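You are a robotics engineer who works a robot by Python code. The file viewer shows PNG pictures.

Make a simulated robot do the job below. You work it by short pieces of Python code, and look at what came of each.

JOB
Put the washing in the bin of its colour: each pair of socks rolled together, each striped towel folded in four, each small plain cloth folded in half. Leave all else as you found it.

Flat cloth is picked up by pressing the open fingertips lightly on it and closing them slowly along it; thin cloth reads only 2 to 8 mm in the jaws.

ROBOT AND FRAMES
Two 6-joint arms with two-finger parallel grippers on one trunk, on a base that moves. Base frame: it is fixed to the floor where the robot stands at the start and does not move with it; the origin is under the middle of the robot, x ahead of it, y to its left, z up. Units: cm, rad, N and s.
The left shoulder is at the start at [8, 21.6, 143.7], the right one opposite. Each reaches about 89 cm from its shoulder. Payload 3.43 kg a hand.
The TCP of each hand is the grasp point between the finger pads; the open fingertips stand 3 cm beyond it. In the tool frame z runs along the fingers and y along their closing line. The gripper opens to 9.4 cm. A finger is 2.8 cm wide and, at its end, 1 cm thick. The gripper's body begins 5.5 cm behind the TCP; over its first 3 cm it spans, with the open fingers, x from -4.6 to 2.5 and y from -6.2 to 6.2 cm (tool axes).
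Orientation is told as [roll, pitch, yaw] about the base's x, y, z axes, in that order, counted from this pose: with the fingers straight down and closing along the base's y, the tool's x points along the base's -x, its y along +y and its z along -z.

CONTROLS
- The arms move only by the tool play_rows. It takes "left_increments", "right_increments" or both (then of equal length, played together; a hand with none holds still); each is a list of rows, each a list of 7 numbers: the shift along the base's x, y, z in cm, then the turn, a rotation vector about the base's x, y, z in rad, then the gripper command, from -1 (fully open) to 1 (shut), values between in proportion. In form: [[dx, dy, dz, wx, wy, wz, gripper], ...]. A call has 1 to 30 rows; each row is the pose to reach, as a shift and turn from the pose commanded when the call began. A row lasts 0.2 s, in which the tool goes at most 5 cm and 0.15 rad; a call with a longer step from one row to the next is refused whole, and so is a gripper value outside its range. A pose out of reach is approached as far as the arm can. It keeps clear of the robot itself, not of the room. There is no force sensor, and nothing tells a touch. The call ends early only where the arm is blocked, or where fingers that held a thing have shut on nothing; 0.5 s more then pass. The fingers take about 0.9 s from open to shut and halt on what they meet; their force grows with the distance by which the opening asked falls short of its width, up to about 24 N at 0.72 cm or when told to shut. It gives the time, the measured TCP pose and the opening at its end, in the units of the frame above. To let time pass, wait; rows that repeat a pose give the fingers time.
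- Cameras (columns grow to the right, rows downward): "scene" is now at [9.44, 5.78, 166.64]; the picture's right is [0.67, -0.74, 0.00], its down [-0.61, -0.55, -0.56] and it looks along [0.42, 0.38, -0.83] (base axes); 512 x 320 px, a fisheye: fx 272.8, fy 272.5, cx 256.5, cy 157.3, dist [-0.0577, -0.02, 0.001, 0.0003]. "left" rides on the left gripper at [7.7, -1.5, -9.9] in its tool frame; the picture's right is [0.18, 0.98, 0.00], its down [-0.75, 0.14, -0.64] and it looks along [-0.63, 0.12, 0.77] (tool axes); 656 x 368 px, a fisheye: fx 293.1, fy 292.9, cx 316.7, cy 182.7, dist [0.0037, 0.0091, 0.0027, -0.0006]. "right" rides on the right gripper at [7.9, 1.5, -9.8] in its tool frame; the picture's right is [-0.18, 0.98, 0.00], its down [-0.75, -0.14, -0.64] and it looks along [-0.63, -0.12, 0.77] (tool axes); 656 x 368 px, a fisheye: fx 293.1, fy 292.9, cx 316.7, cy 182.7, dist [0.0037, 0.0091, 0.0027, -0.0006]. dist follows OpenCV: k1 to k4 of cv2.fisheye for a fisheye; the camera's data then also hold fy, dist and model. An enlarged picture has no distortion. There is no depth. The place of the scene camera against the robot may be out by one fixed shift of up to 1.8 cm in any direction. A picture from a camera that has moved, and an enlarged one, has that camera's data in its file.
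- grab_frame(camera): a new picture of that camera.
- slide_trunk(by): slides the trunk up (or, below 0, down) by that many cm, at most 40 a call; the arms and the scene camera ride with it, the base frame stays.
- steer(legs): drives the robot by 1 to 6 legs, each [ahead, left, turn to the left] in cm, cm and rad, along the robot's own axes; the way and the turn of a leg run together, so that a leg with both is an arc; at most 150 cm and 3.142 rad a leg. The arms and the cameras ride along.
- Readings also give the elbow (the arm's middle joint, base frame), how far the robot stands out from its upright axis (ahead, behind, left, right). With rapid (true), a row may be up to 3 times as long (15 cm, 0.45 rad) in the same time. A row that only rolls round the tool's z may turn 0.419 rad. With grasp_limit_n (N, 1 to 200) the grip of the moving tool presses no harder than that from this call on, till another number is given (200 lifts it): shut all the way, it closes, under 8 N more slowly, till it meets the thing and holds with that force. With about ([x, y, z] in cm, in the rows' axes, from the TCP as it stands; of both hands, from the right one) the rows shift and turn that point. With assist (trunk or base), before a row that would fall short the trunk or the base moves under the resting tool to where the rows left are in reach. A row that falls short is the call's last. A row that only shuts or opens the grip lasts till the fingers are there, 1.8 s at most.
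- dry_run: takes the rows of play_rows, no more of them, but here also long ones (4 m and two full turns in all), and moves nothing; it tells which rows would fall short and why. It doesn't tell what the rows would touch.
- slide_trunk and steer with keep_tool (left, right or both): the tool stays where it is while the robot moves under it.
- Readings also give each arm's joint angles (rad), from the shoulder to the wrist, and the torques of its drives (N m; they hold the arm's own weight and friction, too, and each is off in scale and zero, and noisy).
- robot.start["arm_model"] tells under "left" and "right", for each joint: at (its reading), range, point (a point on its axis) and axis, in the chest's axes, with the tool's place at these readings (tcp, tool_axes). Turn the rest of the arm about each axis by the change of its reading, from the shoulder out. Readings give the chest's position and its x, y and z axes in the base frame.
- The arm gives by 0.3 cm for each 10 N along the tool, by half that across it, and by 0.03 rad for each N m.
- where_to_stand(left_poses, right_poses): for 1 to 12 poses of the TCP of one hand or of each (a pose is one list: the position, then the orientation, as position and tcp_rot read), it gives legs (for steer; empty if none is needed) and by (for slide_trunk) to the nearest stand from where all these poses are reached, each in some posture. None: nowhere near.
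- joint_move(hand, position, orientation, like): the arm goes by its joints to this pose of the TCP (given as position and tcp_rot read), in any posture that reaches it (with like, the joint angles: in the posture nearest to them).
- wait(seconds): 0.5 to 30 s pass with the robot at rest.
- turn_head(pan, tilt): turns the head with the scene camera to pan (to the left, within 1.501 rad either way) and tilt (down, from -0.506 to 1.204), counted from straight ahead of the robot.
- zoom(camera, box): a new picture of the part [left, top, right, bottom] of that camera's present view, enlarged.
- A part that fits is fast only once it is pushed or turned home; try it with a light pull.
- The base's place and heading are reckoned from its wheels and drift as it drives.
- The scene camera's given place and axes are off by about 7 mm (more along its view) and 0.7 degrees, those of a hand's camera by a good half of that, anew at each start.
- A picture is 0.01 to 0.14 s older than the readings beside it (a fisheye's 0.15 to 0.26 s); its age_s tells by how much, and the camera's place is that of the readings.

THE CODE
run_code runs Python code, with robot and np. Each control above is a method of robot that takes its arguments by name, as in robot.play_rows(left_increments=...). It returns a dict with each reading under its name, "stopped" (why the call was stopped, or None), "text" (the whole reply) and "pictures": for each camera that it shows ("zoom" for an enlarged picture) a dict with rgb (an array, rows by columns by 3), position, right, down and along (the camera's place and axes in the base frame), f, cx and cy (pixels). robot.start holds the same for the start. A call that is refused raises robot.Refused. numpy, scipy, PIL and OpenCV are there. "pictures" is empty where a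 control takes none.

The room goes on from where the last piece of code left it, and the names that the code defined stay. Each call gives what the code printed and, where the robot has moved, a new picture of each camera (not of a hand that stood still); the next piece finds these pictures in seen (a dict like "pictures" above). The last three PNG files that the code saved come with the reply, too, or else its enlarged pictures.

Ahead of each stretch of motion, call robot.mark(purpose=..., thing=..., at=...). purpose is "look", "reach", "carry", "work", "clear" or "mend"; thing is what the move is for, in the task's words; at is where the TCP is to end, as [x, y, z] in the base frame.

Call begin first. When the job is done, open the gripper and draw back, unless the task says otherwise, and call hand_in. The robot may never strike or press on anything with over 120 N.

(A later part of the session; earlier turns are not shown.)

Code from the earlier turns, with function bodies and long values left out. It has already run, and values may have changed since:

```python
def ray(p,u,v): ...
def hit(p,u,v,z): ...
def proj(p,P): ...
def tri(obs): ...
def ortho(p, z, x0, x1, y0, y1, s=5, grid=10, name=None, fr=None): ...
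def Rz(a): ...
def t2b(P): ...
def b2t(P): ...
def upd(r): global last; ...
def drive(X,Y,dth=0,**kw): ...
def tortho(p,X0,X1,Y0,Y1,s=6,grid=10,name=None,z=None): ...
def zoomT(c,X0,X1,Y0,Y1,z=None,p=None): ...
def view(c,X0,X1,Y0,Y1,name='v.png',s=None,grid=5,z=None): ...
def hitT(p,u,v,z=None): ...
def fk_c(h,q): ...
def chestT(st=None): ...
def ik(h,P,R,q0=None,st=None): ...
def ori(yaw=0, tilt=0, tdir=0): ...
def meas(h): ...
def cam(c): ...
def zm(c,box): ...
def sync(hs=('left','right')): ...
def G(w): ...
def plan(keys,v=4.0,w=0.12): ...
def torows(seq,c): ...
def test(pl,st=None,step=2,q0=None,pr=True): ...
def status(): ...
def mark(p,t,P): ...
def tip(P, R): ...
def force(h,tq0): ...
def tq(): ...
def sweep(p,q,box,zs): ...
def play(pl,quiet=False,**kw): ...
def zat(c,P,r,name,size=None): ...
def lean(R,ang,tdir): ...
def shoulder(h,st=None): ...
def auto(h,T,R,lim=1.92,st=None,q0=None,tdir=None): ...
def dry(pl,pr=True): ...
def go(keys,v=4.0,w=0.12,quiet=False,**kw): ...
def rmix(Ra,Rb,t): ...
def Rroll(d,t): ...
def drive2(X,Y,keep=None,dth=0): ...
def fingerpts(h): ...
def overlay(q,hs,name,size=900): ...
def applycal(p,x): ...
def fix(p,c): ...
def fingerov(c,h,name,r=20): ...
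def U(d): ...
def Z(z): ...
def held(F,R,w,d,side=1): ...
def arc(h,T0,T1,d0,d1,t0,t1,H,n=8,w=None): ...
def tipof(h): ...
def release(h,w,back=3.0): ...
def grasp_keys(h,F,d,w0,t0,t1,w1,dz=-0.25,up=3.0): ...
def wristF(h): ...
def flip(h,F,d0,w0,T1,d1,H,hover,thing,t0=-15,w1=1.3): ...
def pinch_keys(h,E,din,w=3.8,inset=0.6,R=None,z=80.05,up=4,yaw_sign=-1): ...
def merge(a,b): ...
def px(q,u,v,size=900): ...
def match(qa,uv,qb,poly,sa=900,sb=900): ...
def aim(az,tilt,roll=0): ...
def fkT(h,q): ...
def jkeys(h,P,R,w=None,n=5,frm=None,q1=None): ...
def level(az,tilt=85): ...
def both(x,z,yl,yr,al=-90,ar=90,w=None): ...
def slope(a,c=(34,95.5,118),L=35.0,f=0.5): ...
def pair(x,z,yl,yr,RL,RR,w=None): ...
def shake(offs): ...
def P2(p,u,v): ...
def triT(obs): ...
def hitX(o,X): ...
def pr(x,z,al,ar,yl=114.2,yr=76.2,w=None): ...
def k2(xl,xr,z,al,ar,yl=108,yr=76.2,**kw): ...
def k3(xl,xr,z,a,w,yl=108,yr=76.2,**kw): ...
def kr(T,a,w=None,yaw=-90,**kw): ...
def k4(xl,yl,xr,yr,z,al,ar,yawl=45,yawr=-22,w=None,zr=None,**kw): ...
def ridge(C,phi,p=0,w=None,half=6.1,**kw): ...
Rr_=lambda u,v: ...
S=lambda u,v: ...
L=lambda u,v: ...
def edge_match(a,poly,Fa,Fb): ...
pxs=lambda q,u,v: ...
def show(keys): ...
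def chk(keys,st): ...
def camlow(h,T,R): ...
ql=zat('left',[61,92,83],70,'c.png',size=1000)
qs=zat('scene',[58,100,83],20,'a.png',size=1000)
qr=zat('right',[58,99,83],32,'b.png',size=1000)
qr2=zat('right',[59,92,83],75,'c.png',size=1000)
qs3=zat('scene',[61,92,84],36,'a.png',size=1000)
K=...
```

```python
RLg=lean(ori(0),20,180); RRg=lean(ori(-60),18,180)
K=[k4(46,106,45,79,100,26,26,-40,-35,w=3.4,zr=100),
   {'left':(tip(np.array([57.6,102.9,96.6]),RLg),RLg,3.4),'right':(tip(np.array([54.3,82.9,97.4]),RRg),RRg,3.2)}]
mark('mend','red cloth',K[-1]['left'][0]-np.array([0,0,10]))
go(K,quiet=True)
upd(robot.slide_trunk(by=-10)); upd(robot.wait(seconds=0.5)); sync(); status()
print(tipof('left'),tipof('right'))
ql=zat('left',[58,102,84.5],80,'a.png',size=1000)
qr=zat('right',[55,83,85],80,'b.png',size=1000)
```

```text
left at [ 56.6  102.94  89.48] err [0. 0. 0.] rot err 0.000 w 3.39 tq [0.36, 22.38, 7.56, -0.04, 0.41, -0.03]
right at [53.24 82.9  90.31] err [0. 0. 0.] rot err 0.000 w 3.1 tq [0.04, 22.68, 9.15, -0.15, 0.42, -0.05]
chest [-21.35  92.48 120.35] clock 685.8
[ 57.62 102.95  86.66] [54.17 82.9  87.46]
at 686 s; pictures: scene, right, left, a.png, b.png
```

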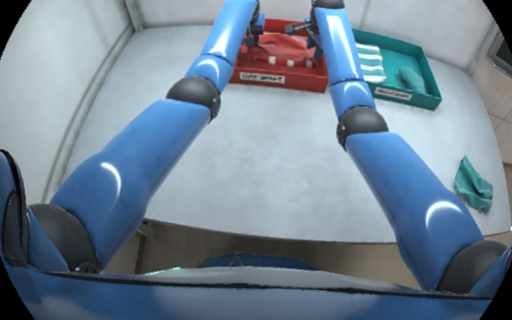

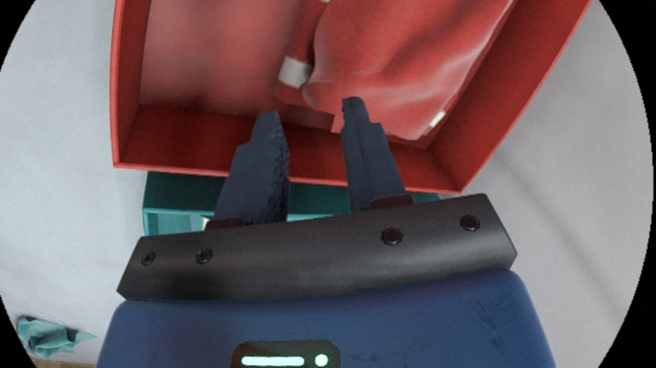

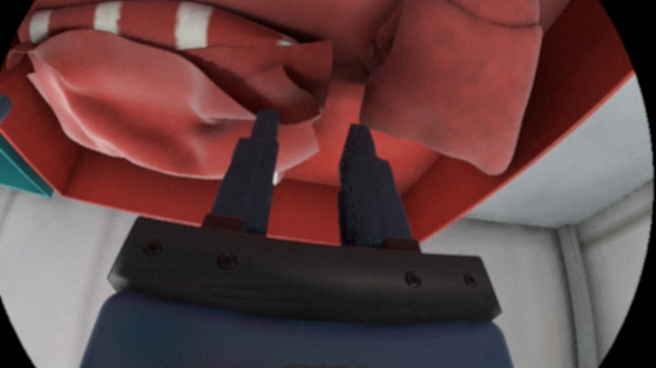

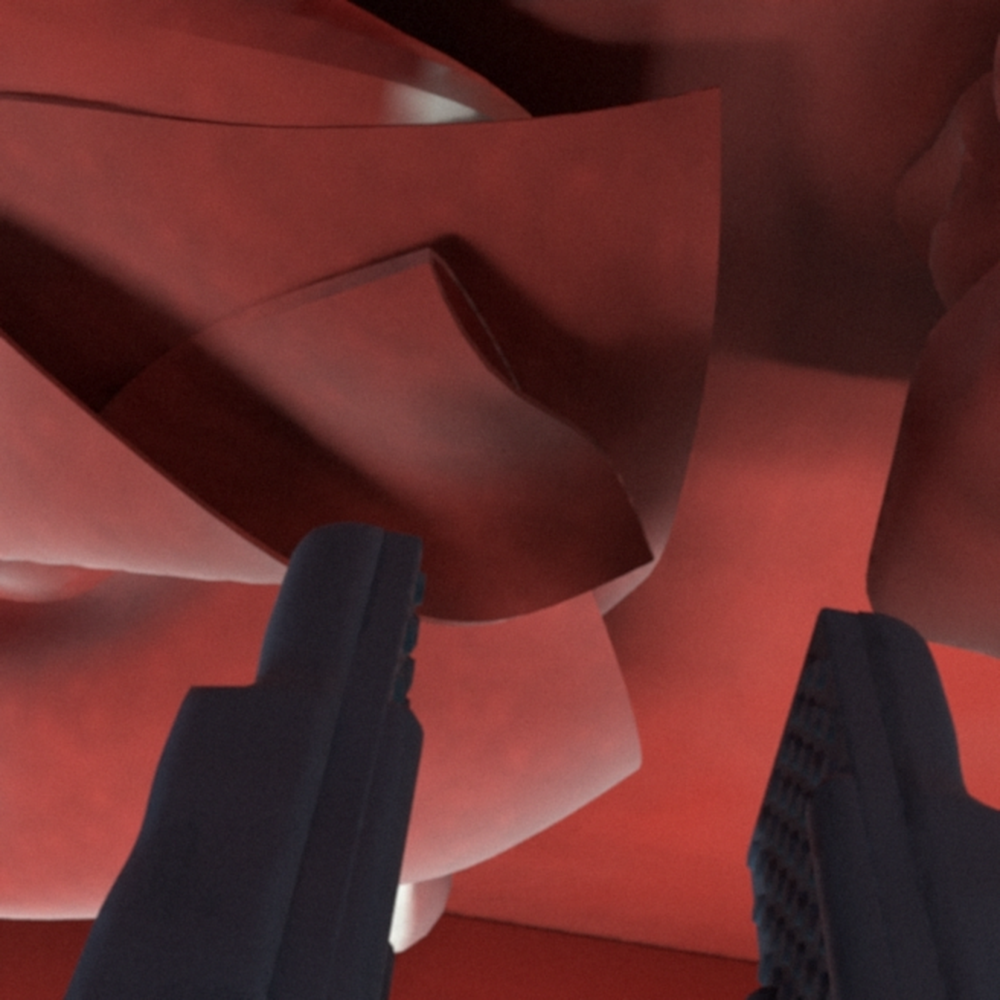

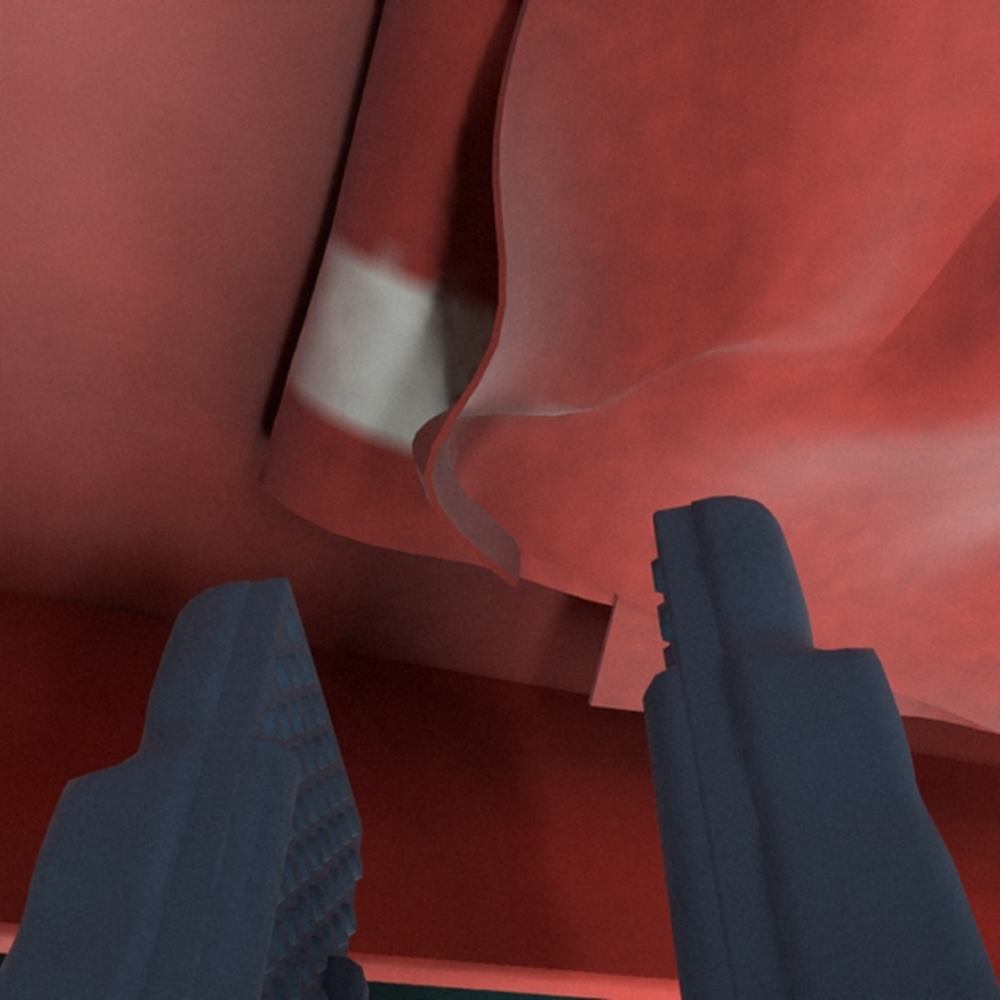

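```python
print(hitT(*pxs(ql,652,557),z=83.8),hitT(*pxs(qr,514,585),z=85.6),hitT(*pxs(ql,597,595),z=83.0),hitT(*pxs(ql,520,390),z=83.0))
kl_=pinch_keys('left',np.array([58.4,104.7]),270,w=3.4,inset=0.0,R=RLg,z=82.95)
Pr_=tip(np.array([54.9,82.8,84.05]),RRg)
K=[{'left':kl_[1]['left'],'right':(Pr_,RRg,3.1),'n':3},{'n':1},
   {'left':kl_[3]['left'],'right':(Pr_,RRg,0),'n':6},{'n':2}]
mark('mend','red cloth',kl_[3]['left'][0])
go(K)
ql=zat('left',[58,102,84.5],80,'a.png',size=1000)
qr=zat('right',[55,83,85],80,'b.png',size=1000)
```

```text
[ 58.47 103.36  83.8 ] [54.92 82.98 85.6 ] [ 60.06 102.96  83.  ] [ 57.27 101.73  83.  ]
left at [ 57.36 101.74  86.11] err [-0.01  0.04 -0.04] rot err 0.002 w 0.0 tq [0.46, 22.84, 7.67, 0.0, 0.39, -0.07]
right at [54.05 82.77 86.88] err [ 0.07 -0.03 -0.02] rot err 0.006 w 0.16 tq [0.08, 22.83, 9.62, -0.16, 0.41, -0.06]
chest [-21.35  92.48 120.35] clock 689.0
at 689 s; pictures: scene, right, left, a.png, b.png
```

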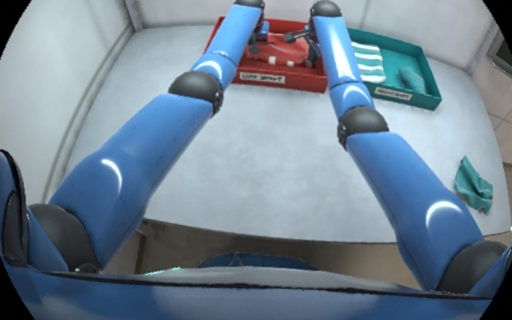

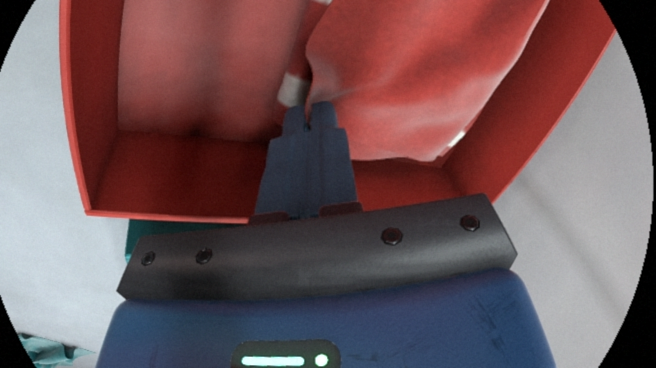

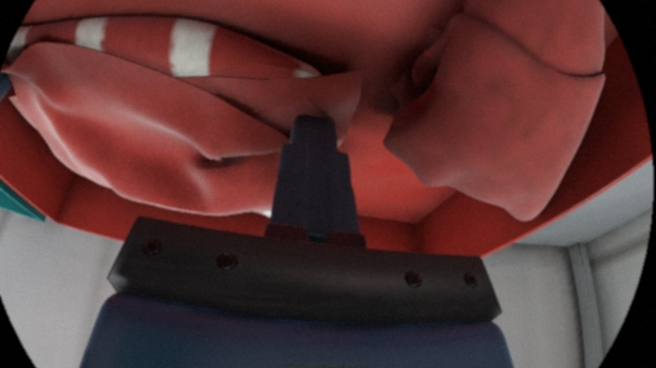

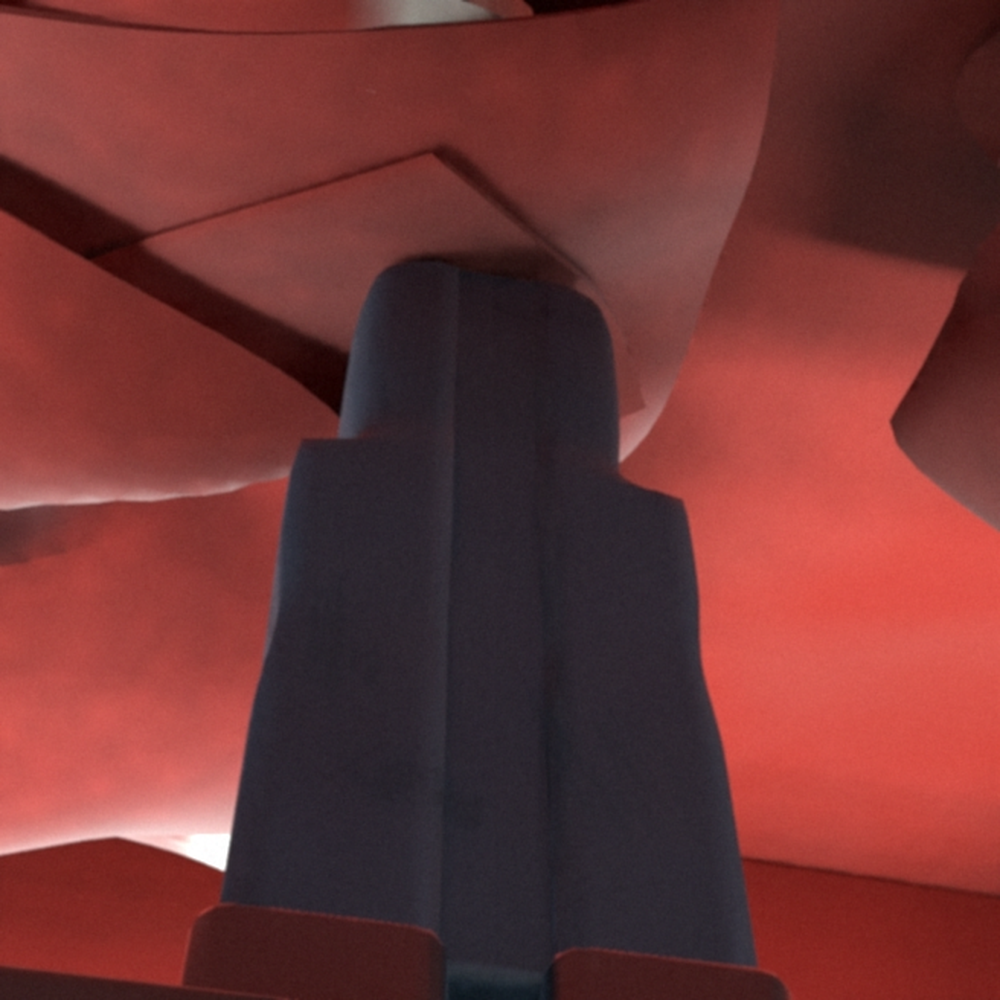

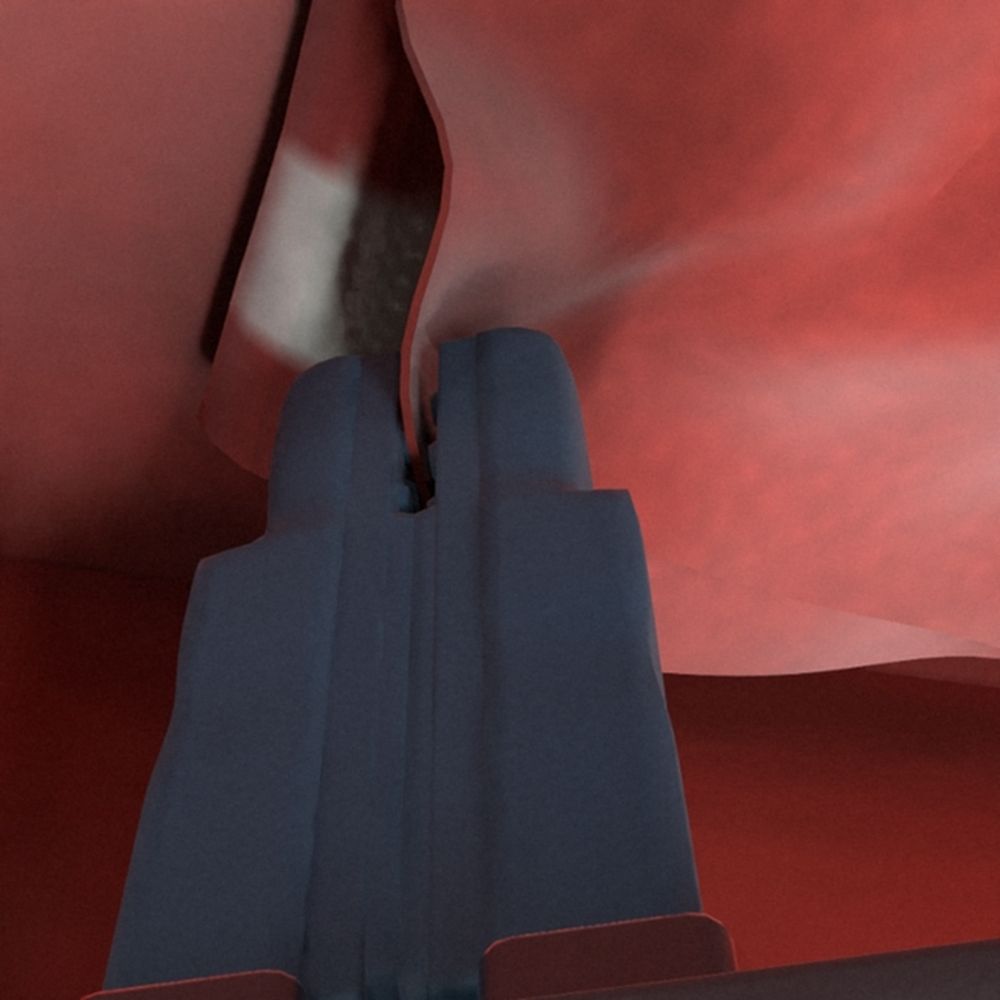

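```python
RLg=lean(ori(-85),16,180)
Rm_=lean(ori(-15),19,180)
K=[{'left':(tip(np.array([58.2,101.8,85.2]),Rm_),Rm_,0),'n':2},{'left':(tip(np.array([58.6,101.8,86.4]),RLg),RLg,3.4)}]
mark('mend','red cloth',K[-1]['left'][0])
go(K,w=0.15)
ql2=zat('left',[58.5,101.5,84],80,'a.png',size=1000)
qs=zat('scene',[58,100,83],22,'b.png',size=1000)
```

```text
left at [ 57.74 101.84  89.23] err [-0.03  0.04 -0.05] rot err 0.004 w 3.39 tq [0.67, 23.37, 7.73, 0.01, 0.25, -0.01]
right at [53.98 82.76 86.9 ] err [ 0.01 -0.04 -0.  ] rot err 0.008 w 0.16 tq [0.1, 23.28, 9.02, -0.15, 0.4, -0.07]
chest [-21.33  92.48 120.35] clock 691.7
at 692 s; pictures: scene, left, a.png, b.png
```

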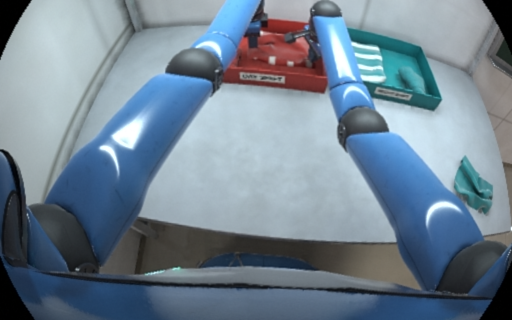

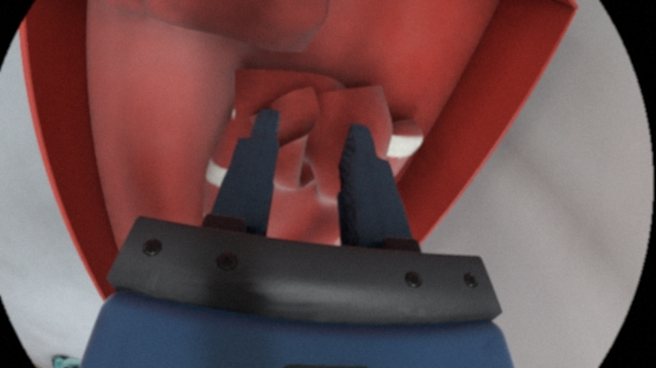

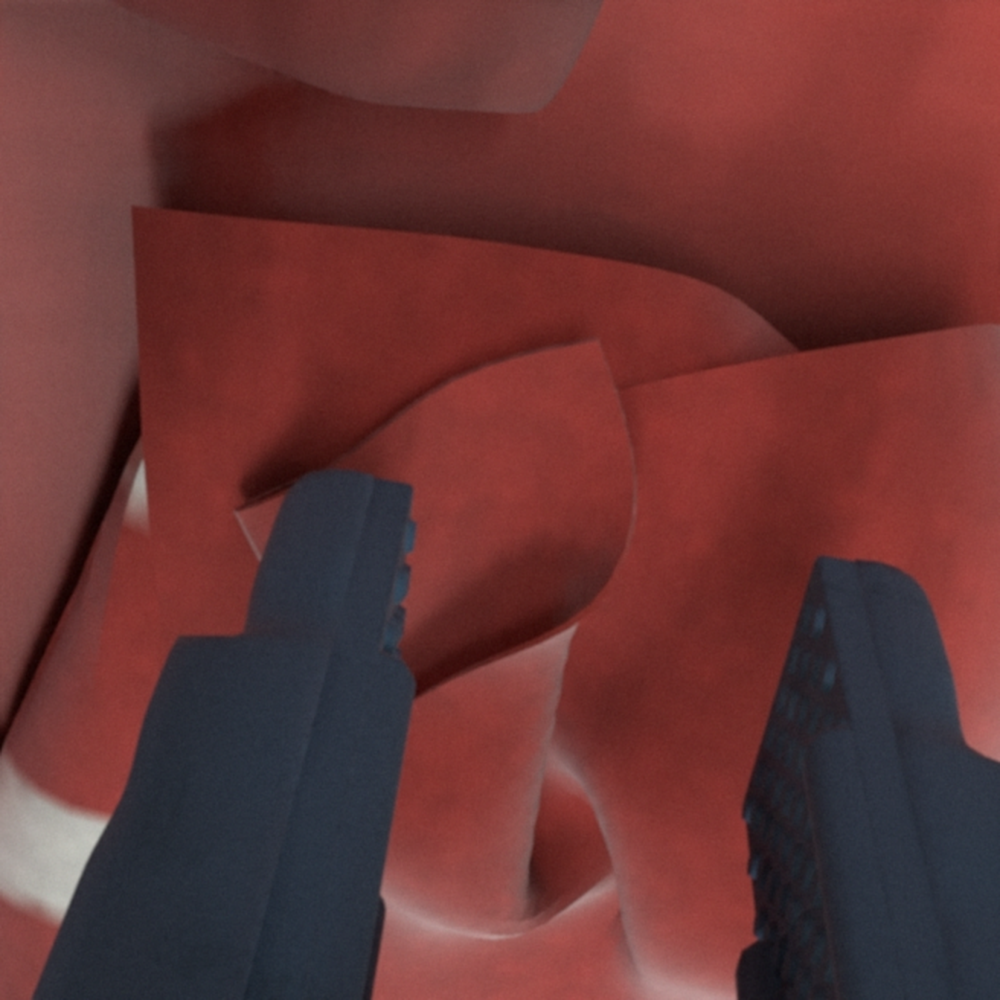

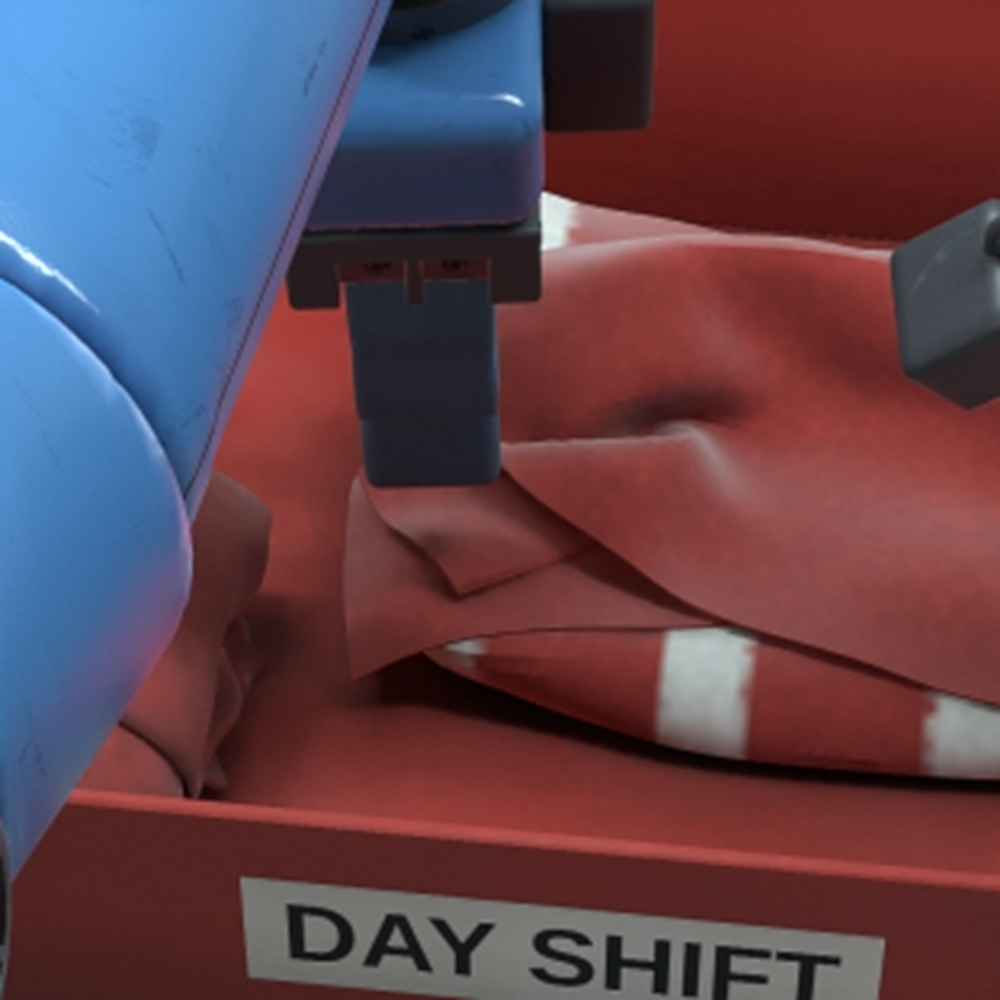

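```python
print('A',triT([pxs(qs,362,478),pxs(ql2,598,340)]),'B',triT([pxs(qs,457,594),pxs(ql2,235,511)]))
print('kink',triT([pxs(qs,410,538),pxs(ql2,450,380)]))
for z_ in (83.6,84.0,84.4):
    print(z_,[hitT(*pxs(ql2,*uv),z=z_)[:2] for uv in [(598,340),(636,490),(615,575),(575,625),(420,690)]])
for z_ in (82.6,83.0):
    print('mid edge',z_,[hitT(*pxs(ql2,*uv),z=z_)[:2] for uv in [(620,388),(800,350),(990,325)]])
print('ridge pts',triT([pxs(qs,690,432),pxs(ql2,525,920)]), 'cross',triT([pxs(qs,500,462),pxs(ql2,500,658)]))
print('lower edge',triT([pxs(qs,345,580),pxs(ql2,400,230)]),triT([pxs(qs,358,480),pxs(ql2,690,278)]))
```

```text
A (array([ 59.1, 103.4,  83.2]), array([0.02, 0.02])) B (array([ 55.8, 101. ,  83. ]), array([0.04, 0.04]))
kink (array([ 58. , 102.3,  82.4]), array([0.16, 0.16]))
83.6 [array([ 58.88, 103.63]), array([ 59.72, 102.11]), array([ 59.78, 101.09]), array([ 59.49, 100.42]), array([57.94, 99.42])]
84.0 [array([ 58.73, 103.79]), array([ 59.55, 102.32]), array([ 59.6 , 101.32]), array([ 59.32, 100.67]), array([57.81, 99.7 ])]
84.4 [array([ 58.58, 103.95]), array([ 59.37, 102.52]), array([ 59.42, 101.56]), array([ 59.15, 100.92]), array([57.68, 99.98])]
mid edge 82.6 [array([ 59.65, 102.75]), array([ 61.52, 103.46]), array([ 63.64, 104.07])]
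mid edge 83.0 [array([ 59.48, 102.92]), array([ 61.31, 103.61]), array([ 63.38, 104.21])]
ridge pts (array([59.9, 96.2, 84.1]), array([0.16, 0.16])) cross (array([ 58.5, 100.3,  84.2]), array([0.05, 0.05]))
lower edge (array([ 57.2, 103.7,  81.9]), array([0.06, 0.06])) (array([ 60.4, 103.7,  82. ]), array([0.06, 0.06]))
at 692 s; pictures: none, as the robot has not moved
```

```python
K=[{'left':(tip(np.array([58.9,101.3,85.2]),RLg),RLg,3.0),'n':2},
   {'left':(tip(np.array([59.0,101.3,83.0]),RLg),RLg,3.0),'n':3},{'n':1},
   {'left':(tip(np.array([58.3,101.3,83.05]),RLg),RLg,0),'n':6},{'n':2}]
mark('mend','red cloth',K[3]['left'][0])
go(K)
ql2=zat('left',[58.5,101.5,84],80,'a.png',size=1000)
```

```text
left at [ 57.5  101.29  85.88] err [ 0.03 -0.01 -0.05] rot err 0.003 w 0.18 tq [0.42, 23.69, 7.31, -0.06, 0.33, -0.05]
right at [53.98 82.76 86.91] err [ 0.01 -0.04  0.01] rot err 0.008 w 0.16 tq [0.02, 23.09, 9.35, -0.18, 0.44, -0.07]
chest [-21.34  92.48 120.35] clock 695.4
at 695 s; pictures: scene, left, a.png
```

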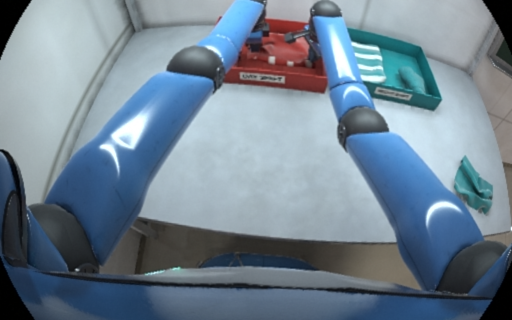

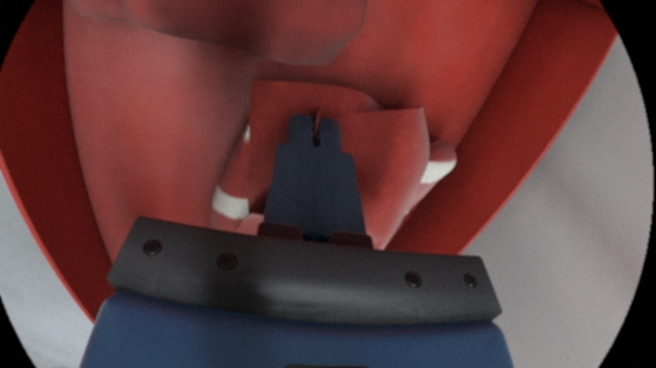

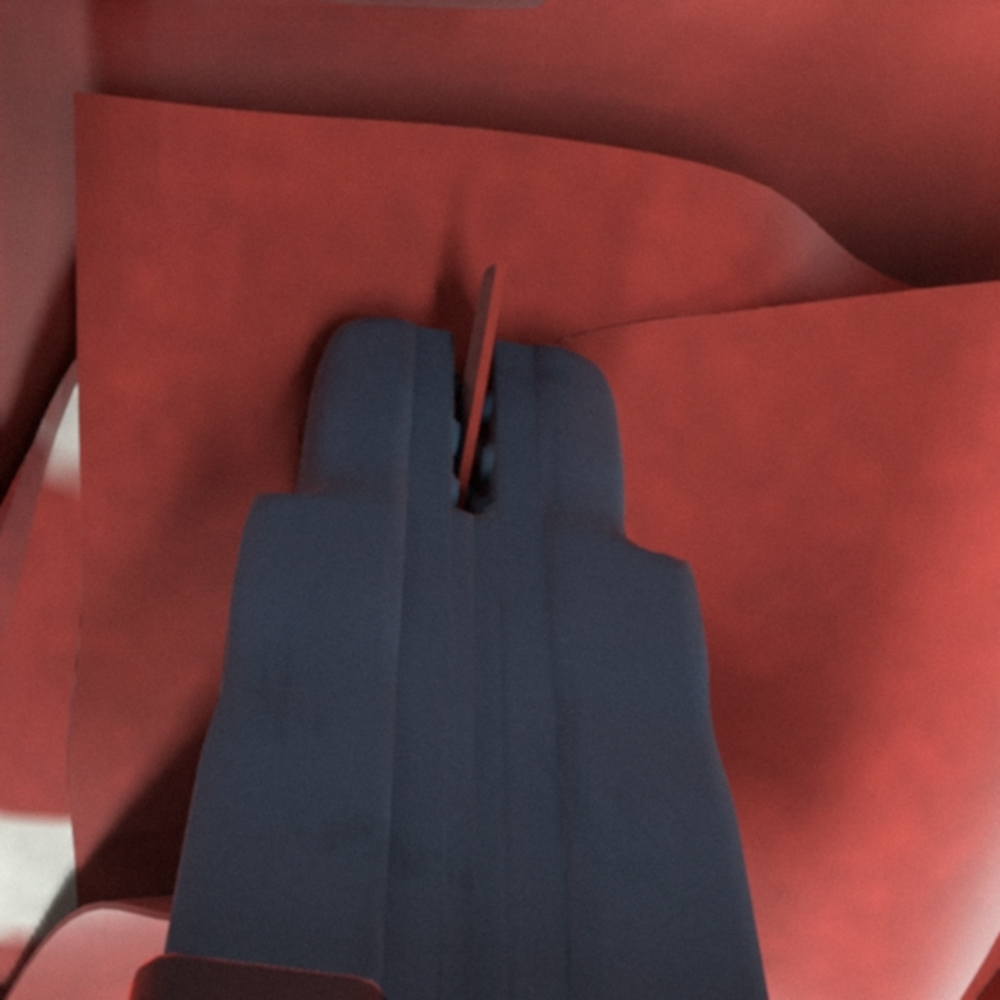

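```python
K=[k4(57.6,101.4,56.2,82.7,87.5,24,26,-85,-60,w=0,zr=88.3,n=3),
   k4(60.5,101.5,60.8,82.3,91.8,36,40,-85,-60,w=0,zr=92.8,n=3),
   k4(65.0,101.5,66.5,82.0,93.8,48,54,-85,-60,w=0,zr=94.8,n=3),
   k4(68.8,101.4,72.0,81.9,92.8,56,62,-85,-60,w=0,zr=93.0,n=3)]
mark('mend','red cloth',K[-1]['left'][0])
go(K)
qs=zat('scene',[62,92,85],40,'a.png',size=1000)
ql=zat('left',[66,98,86],170,'b.png',size=1000)
qr=zat('right',[68,86,86],170,'c.png',size=1000)
```

```text
left at [ 66.28 101.42  94.38] err [-0.04  0.02 -0.1 ] rot err 0.004 w 0.18 tq [0.14, 23.57, 8.75, -0.32, 1.17, -0.03]
right at [69.4  81.89 94.36] err [ 0.05 -0.01 -0.05] rot err 0.005 w 0.16 tq [0.61, 25.46, 10.28, -0.2, 1.19, -0.07]
chest [-21.31  92.49 120.35] clock 698.3
at 699 s; pictures: scene, right, left, a.png, b.png, c.png
```

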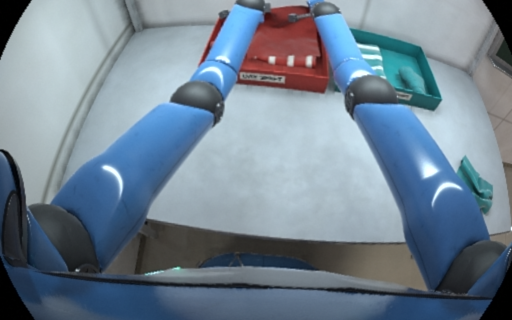

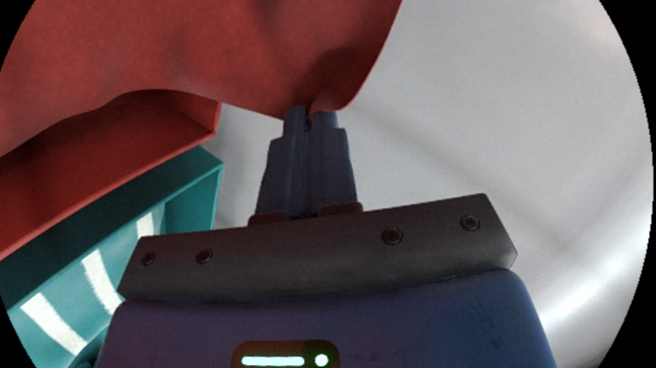

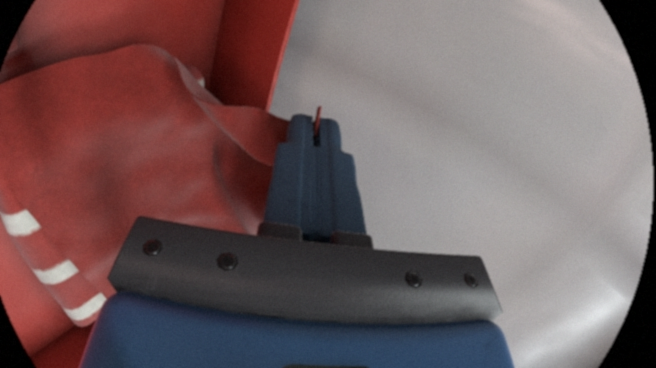

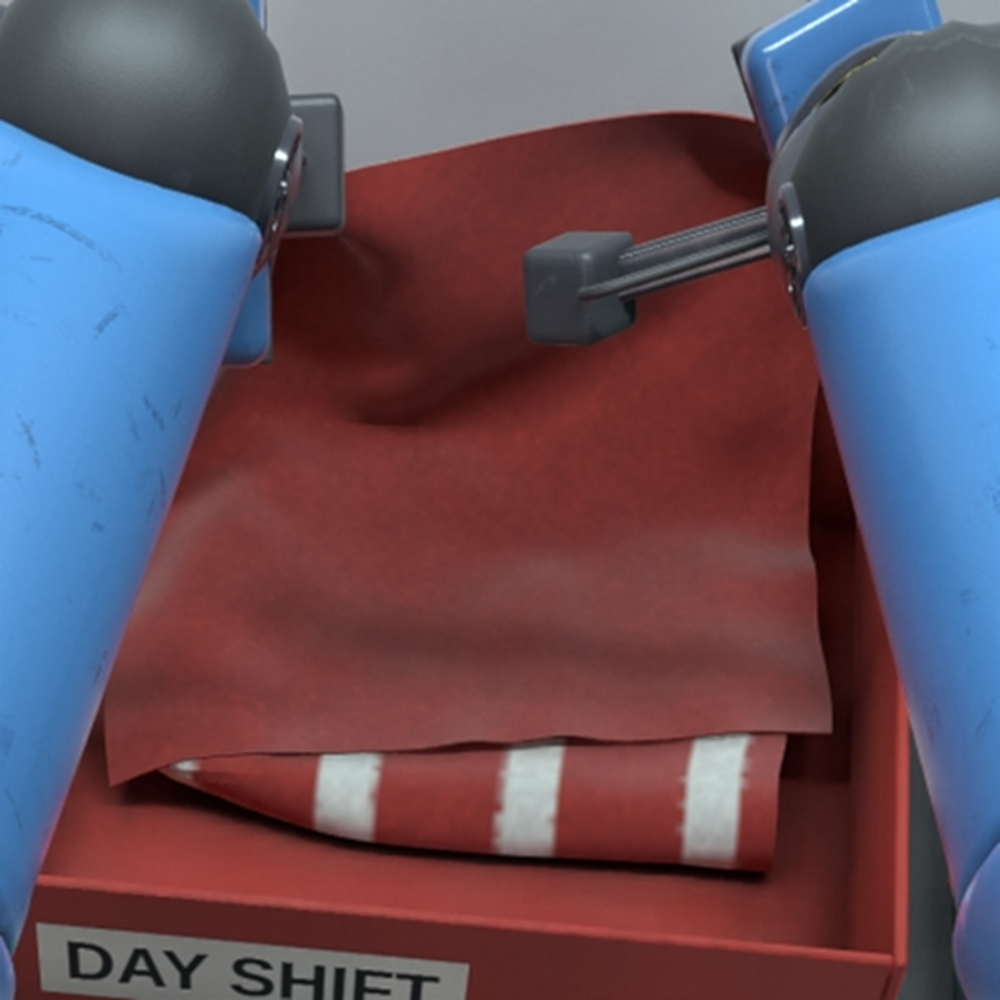

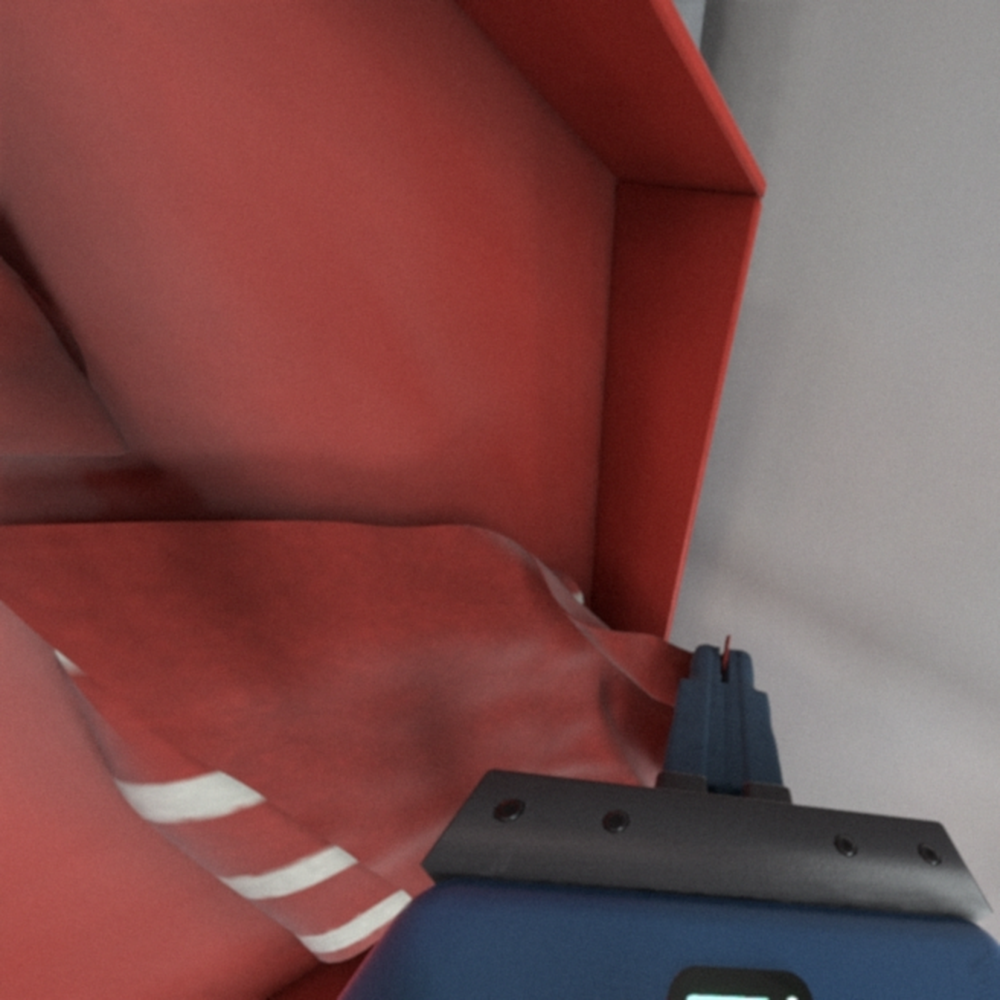

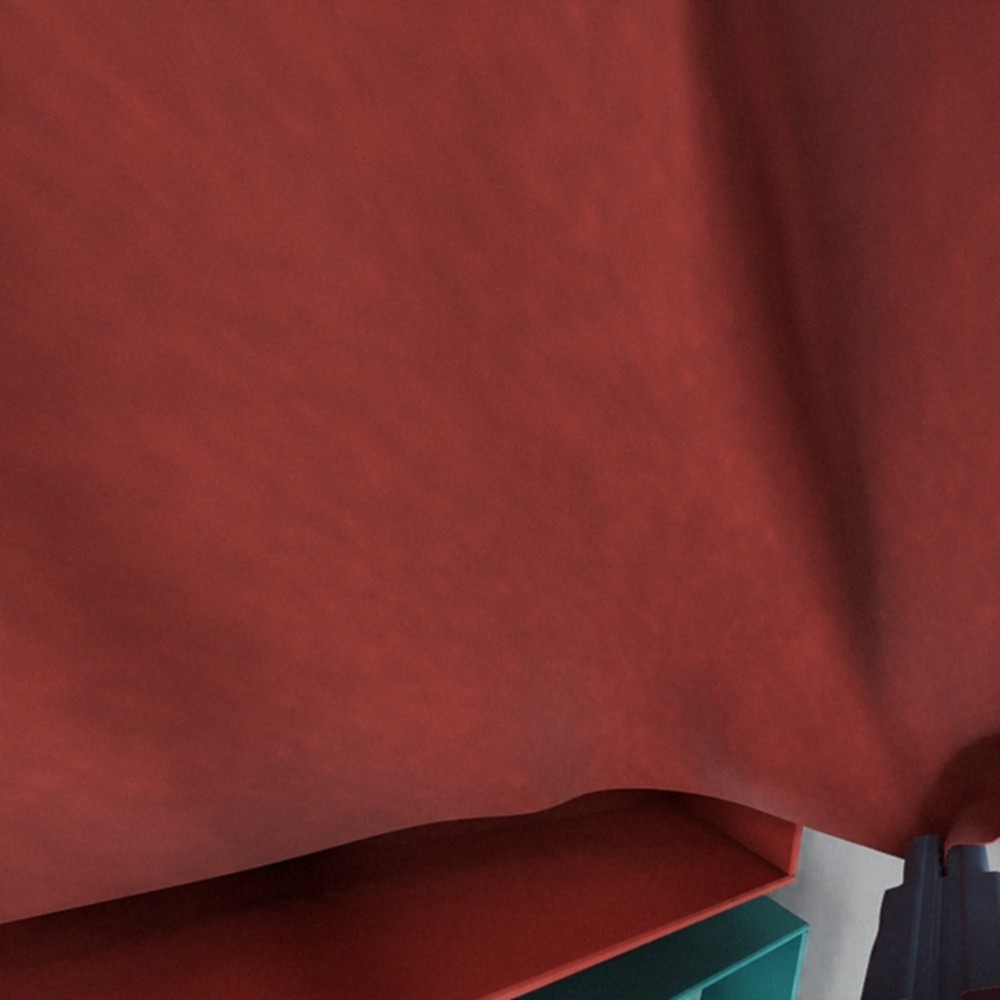

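```python
K=[k4(66.2,101.4,69.6,81.8,93.2,55,59,-85,-60,w=0,zr=93.4,n=2),
   k4(62.6,101.3,66.0,81.7,92.2,51,53,-85,-60,w=0,zr=92.4,n=2),
   k4(59.4,101.2,62.7,81.6,89.6,46,46,-85,-60,w=0,zr=89.8,n=2),
   k4(57.4,101.1,60.6,81.5,86.9,41,40,-85,-60,w=0,zr=87.0,n=2),
   k4(56.5,101.1,59.6,81.4,84.7,37,35,-85,-60,w=0,zr=84.7,n=2)]
mark('mend','red cloth',K[-1]['left'][0])
go(K)
qs=zat('scene',[62,92,84],40,'a.png',size=1000)
ql=zat('left',[61,98,84],150,'b.png',size=1000)
qr=zat('right',[63,85,84],170,'c.png',size=1000)
```

```text
left at [ 54.67 101.06  87.03] err [-0.02 -0.04 -0.07] rot err 0.005 w 0.18 tq [0.43, 20.01, 7.87, -0.17, 0.68, -0.07]
right at [57.88 81.39 87.16] err [ 0.   -0.01  0.  ] rot err 0.004 w 0.16 tq [0.44, 21.94, 10.12, -0.13, 0.72, -0.08]
chest [-21.32  92.47 120.35] clock 701.0
at 701 s; pictures: scene, right, left, a.png, b.png, c.png
```

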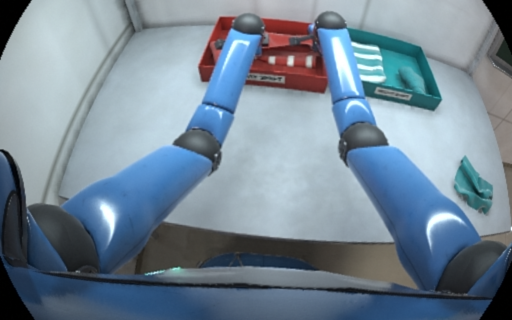

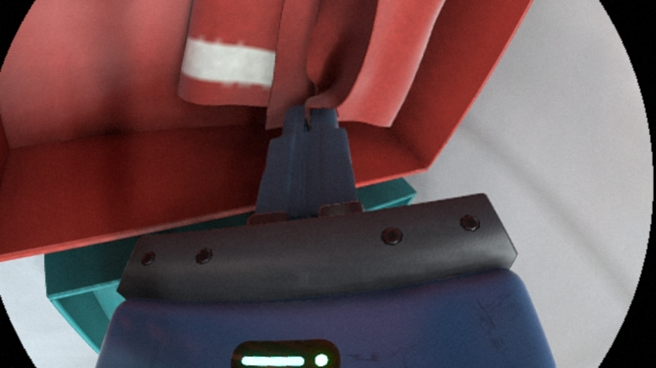

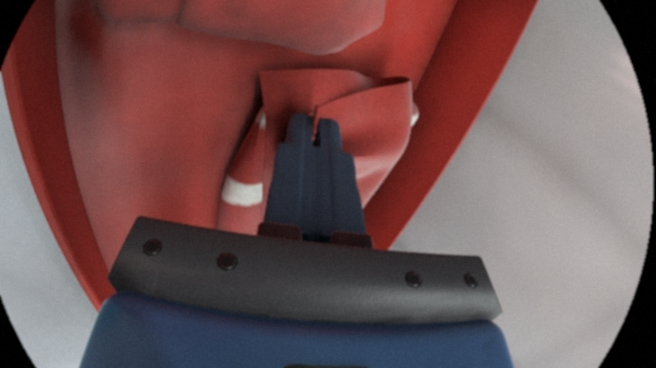

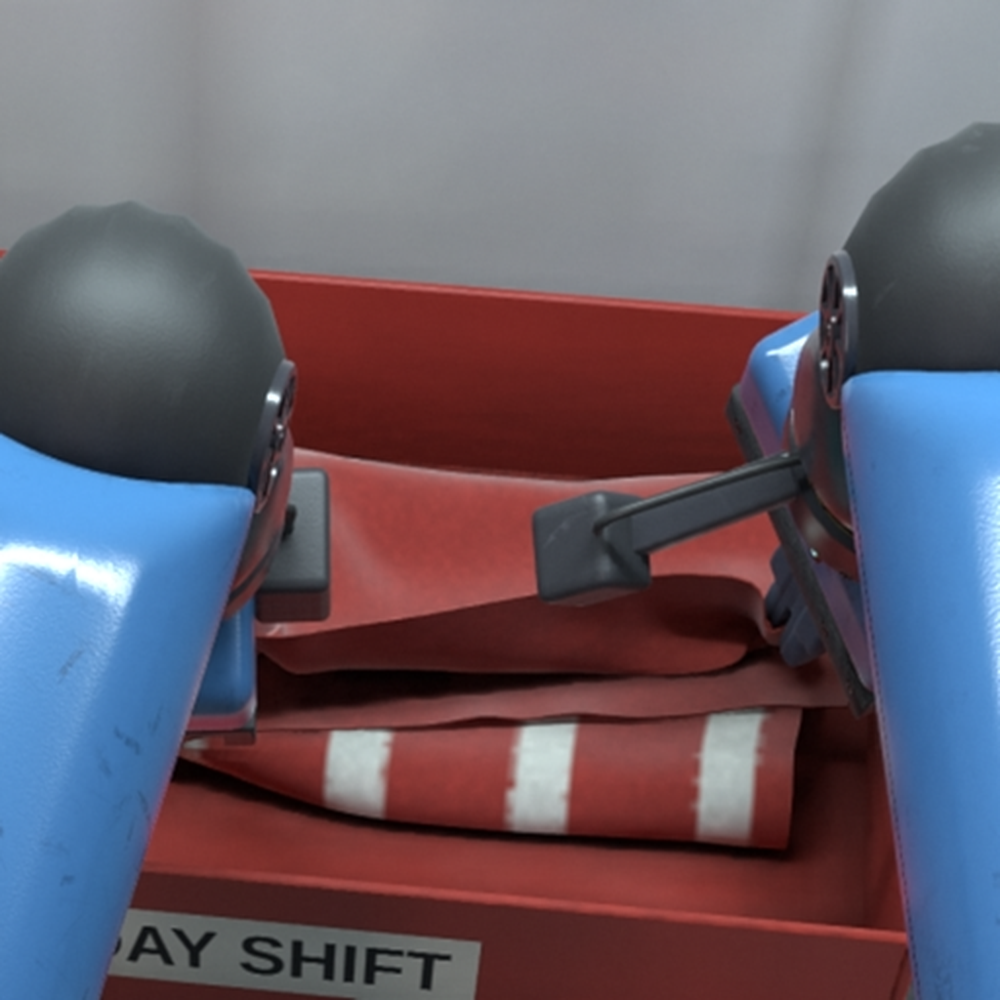

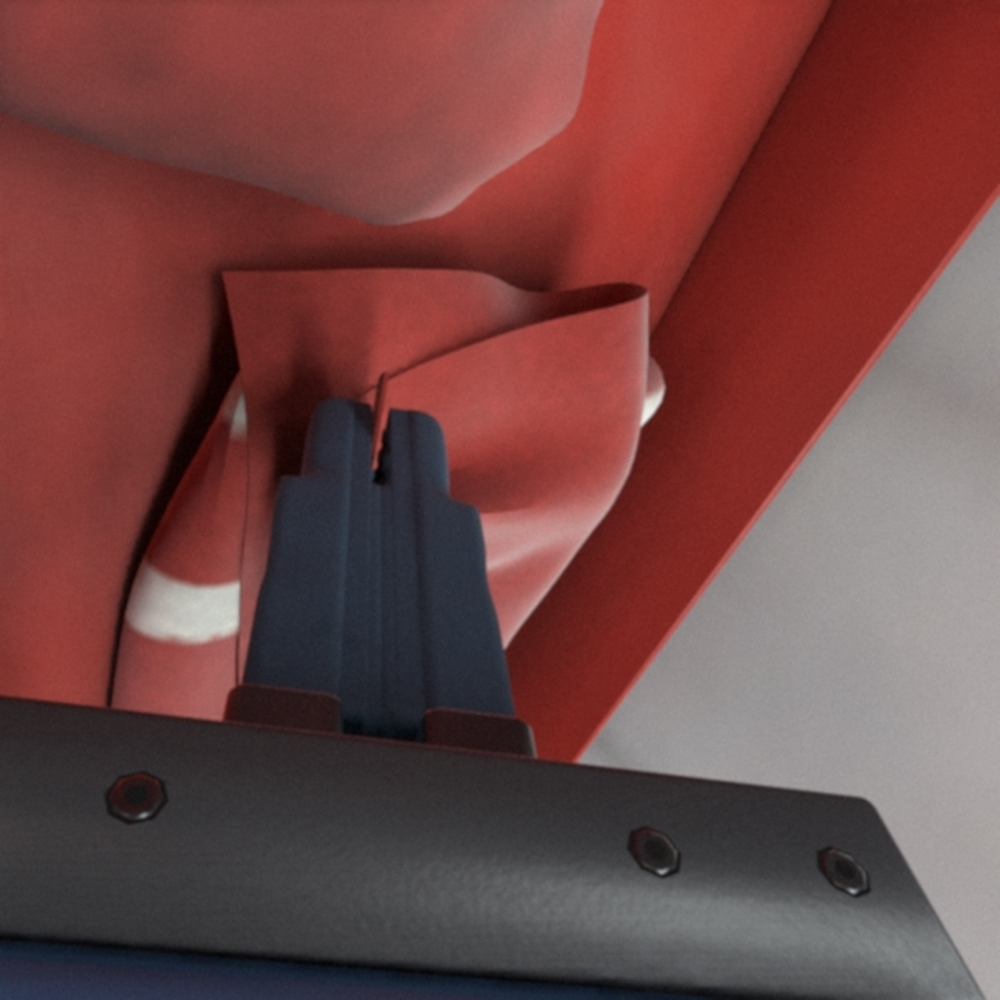

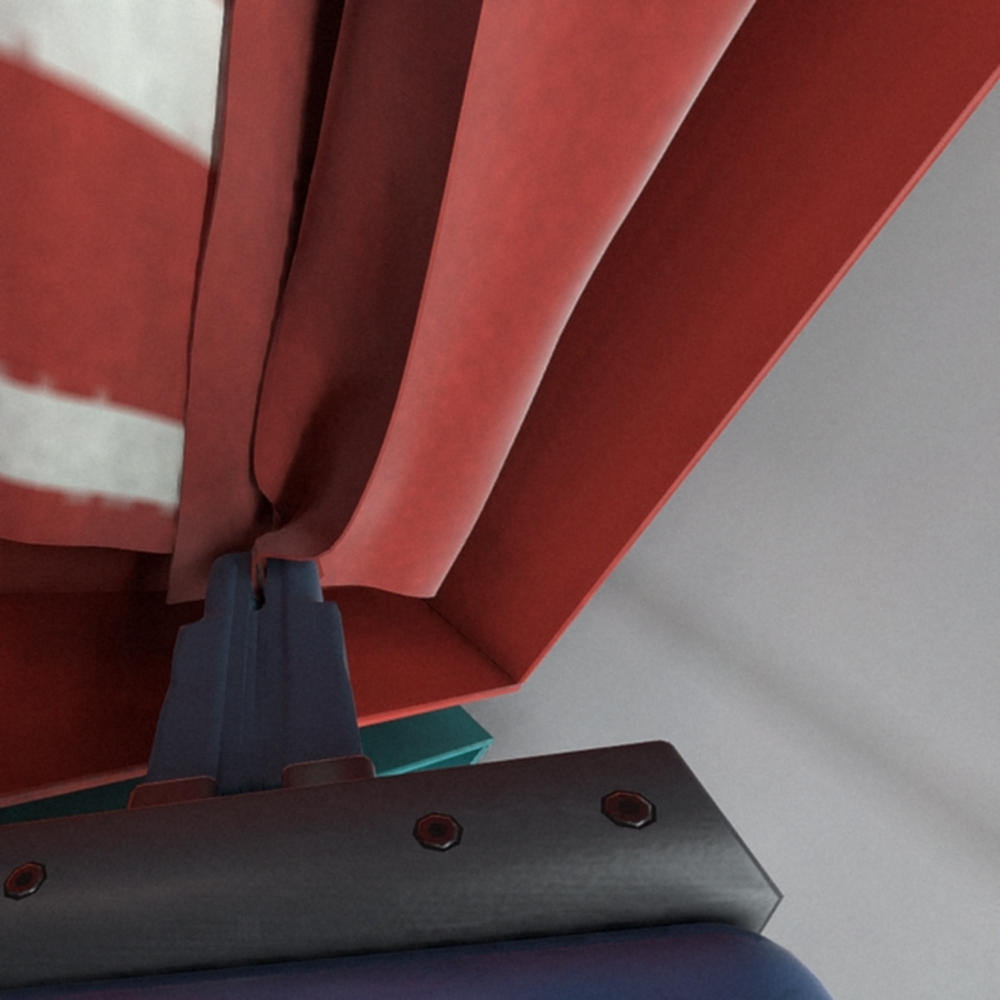

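```python
for z_ in (82.3,83,83.7):
    print(z_,'foldR',hitT(*pxs(qr,435,596),z=z_),'foldL',hitT(*pxs(ql,646,292),z=z_),'scene',hitT(*pxs(qs,690,474),z=z_),hitT(*pxs(qs,500,478),z=z_),hitT(*pxs(qs,310,452),z=z_))
print('LR',hitT(*pxs(qr,168,603),z=82.5),'LL',hitT(*pxs(ql,222,271),z=81.7))
def bestm(a,q,poly):
    out=[]
    for i in range(len(poly)-1):
        for t in np.linspace(0,1,12):
            uv=np.array(poly[i])*(1-t)+np.array(poly[i+1])*t
            P_,e=triT([a,pxs(q,*uv)]); out.append((e[0],P_))
    return min(out,key=lambda x:x[0])
top=[(270,558),(315,560),(355,510),(400,400),(435,230),(482,0)]
for uv in [(750,585),(700,574),(660,577),(520,598)]: print('top edge',uv,bestm(pxs(qs,*uv),qr,top))
sw=[(272,500),(254,465),(265,360),(300,220),(345,0)]
for uv in [(745,655),(700,672),(600,674),(500,672)]: print('swag',uv,bestm(pxs(qs,*uv),qr,sw))
```

```text
82.3 foldR [70.31 79.42 82.3 ] foldL [ 67.03 103.63  82.3 ] scene [69.68 84.85 82.3 ] [68.87 91.43 82.3 ] [69.63 98.12 82.3 ]
83 foldR [69.11 79.95 83.  ] foldL [ 65.83 103.94  83.  ] scene [68.73 84.96 83.  ] [67.93 91.45 83.  ] [68.68 98.07 83.  ]
83.7 foldR [67.92 80.49 83.7 ] foldL [ 64.63 104.25  83.7 ] scene [67.79 85.06 83.7 ] [67.   91.48 83.7 ] [67.73 98.01 83.7 ]
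LR [58.24 79.93 82.5 ] LL [ 54.48 103.65  81.7 ]
top edge (750, 585) (np.float64(0.11), array([63.4, 82.9, 82.8]))
top edge (700, 574) (np.float64(0.06), array([57.3, 85.4, 88. ]))
top edge (660, 577) (np.float64(0.01), array([52.2, 87.1, 91.9]))
top edge (520, 598) (np.float64(0.05), array([57. , 90.7, 87. ]))
swag (745, 655) (np.float64(0.02), array([60.3, 83. , 82.7]))
swag (700, 672) (np.float64(0.04), array([59.1, 84.5, 82.9]))
swag (600, 674) (np.float64(0.01), array([58.3, 87.8, 83.3]))
swag (500, 672) (np.float64(0.1), array([58.1, 91. , 83.2]))
at 701 s; pictures: none, as the robot has not moved
```

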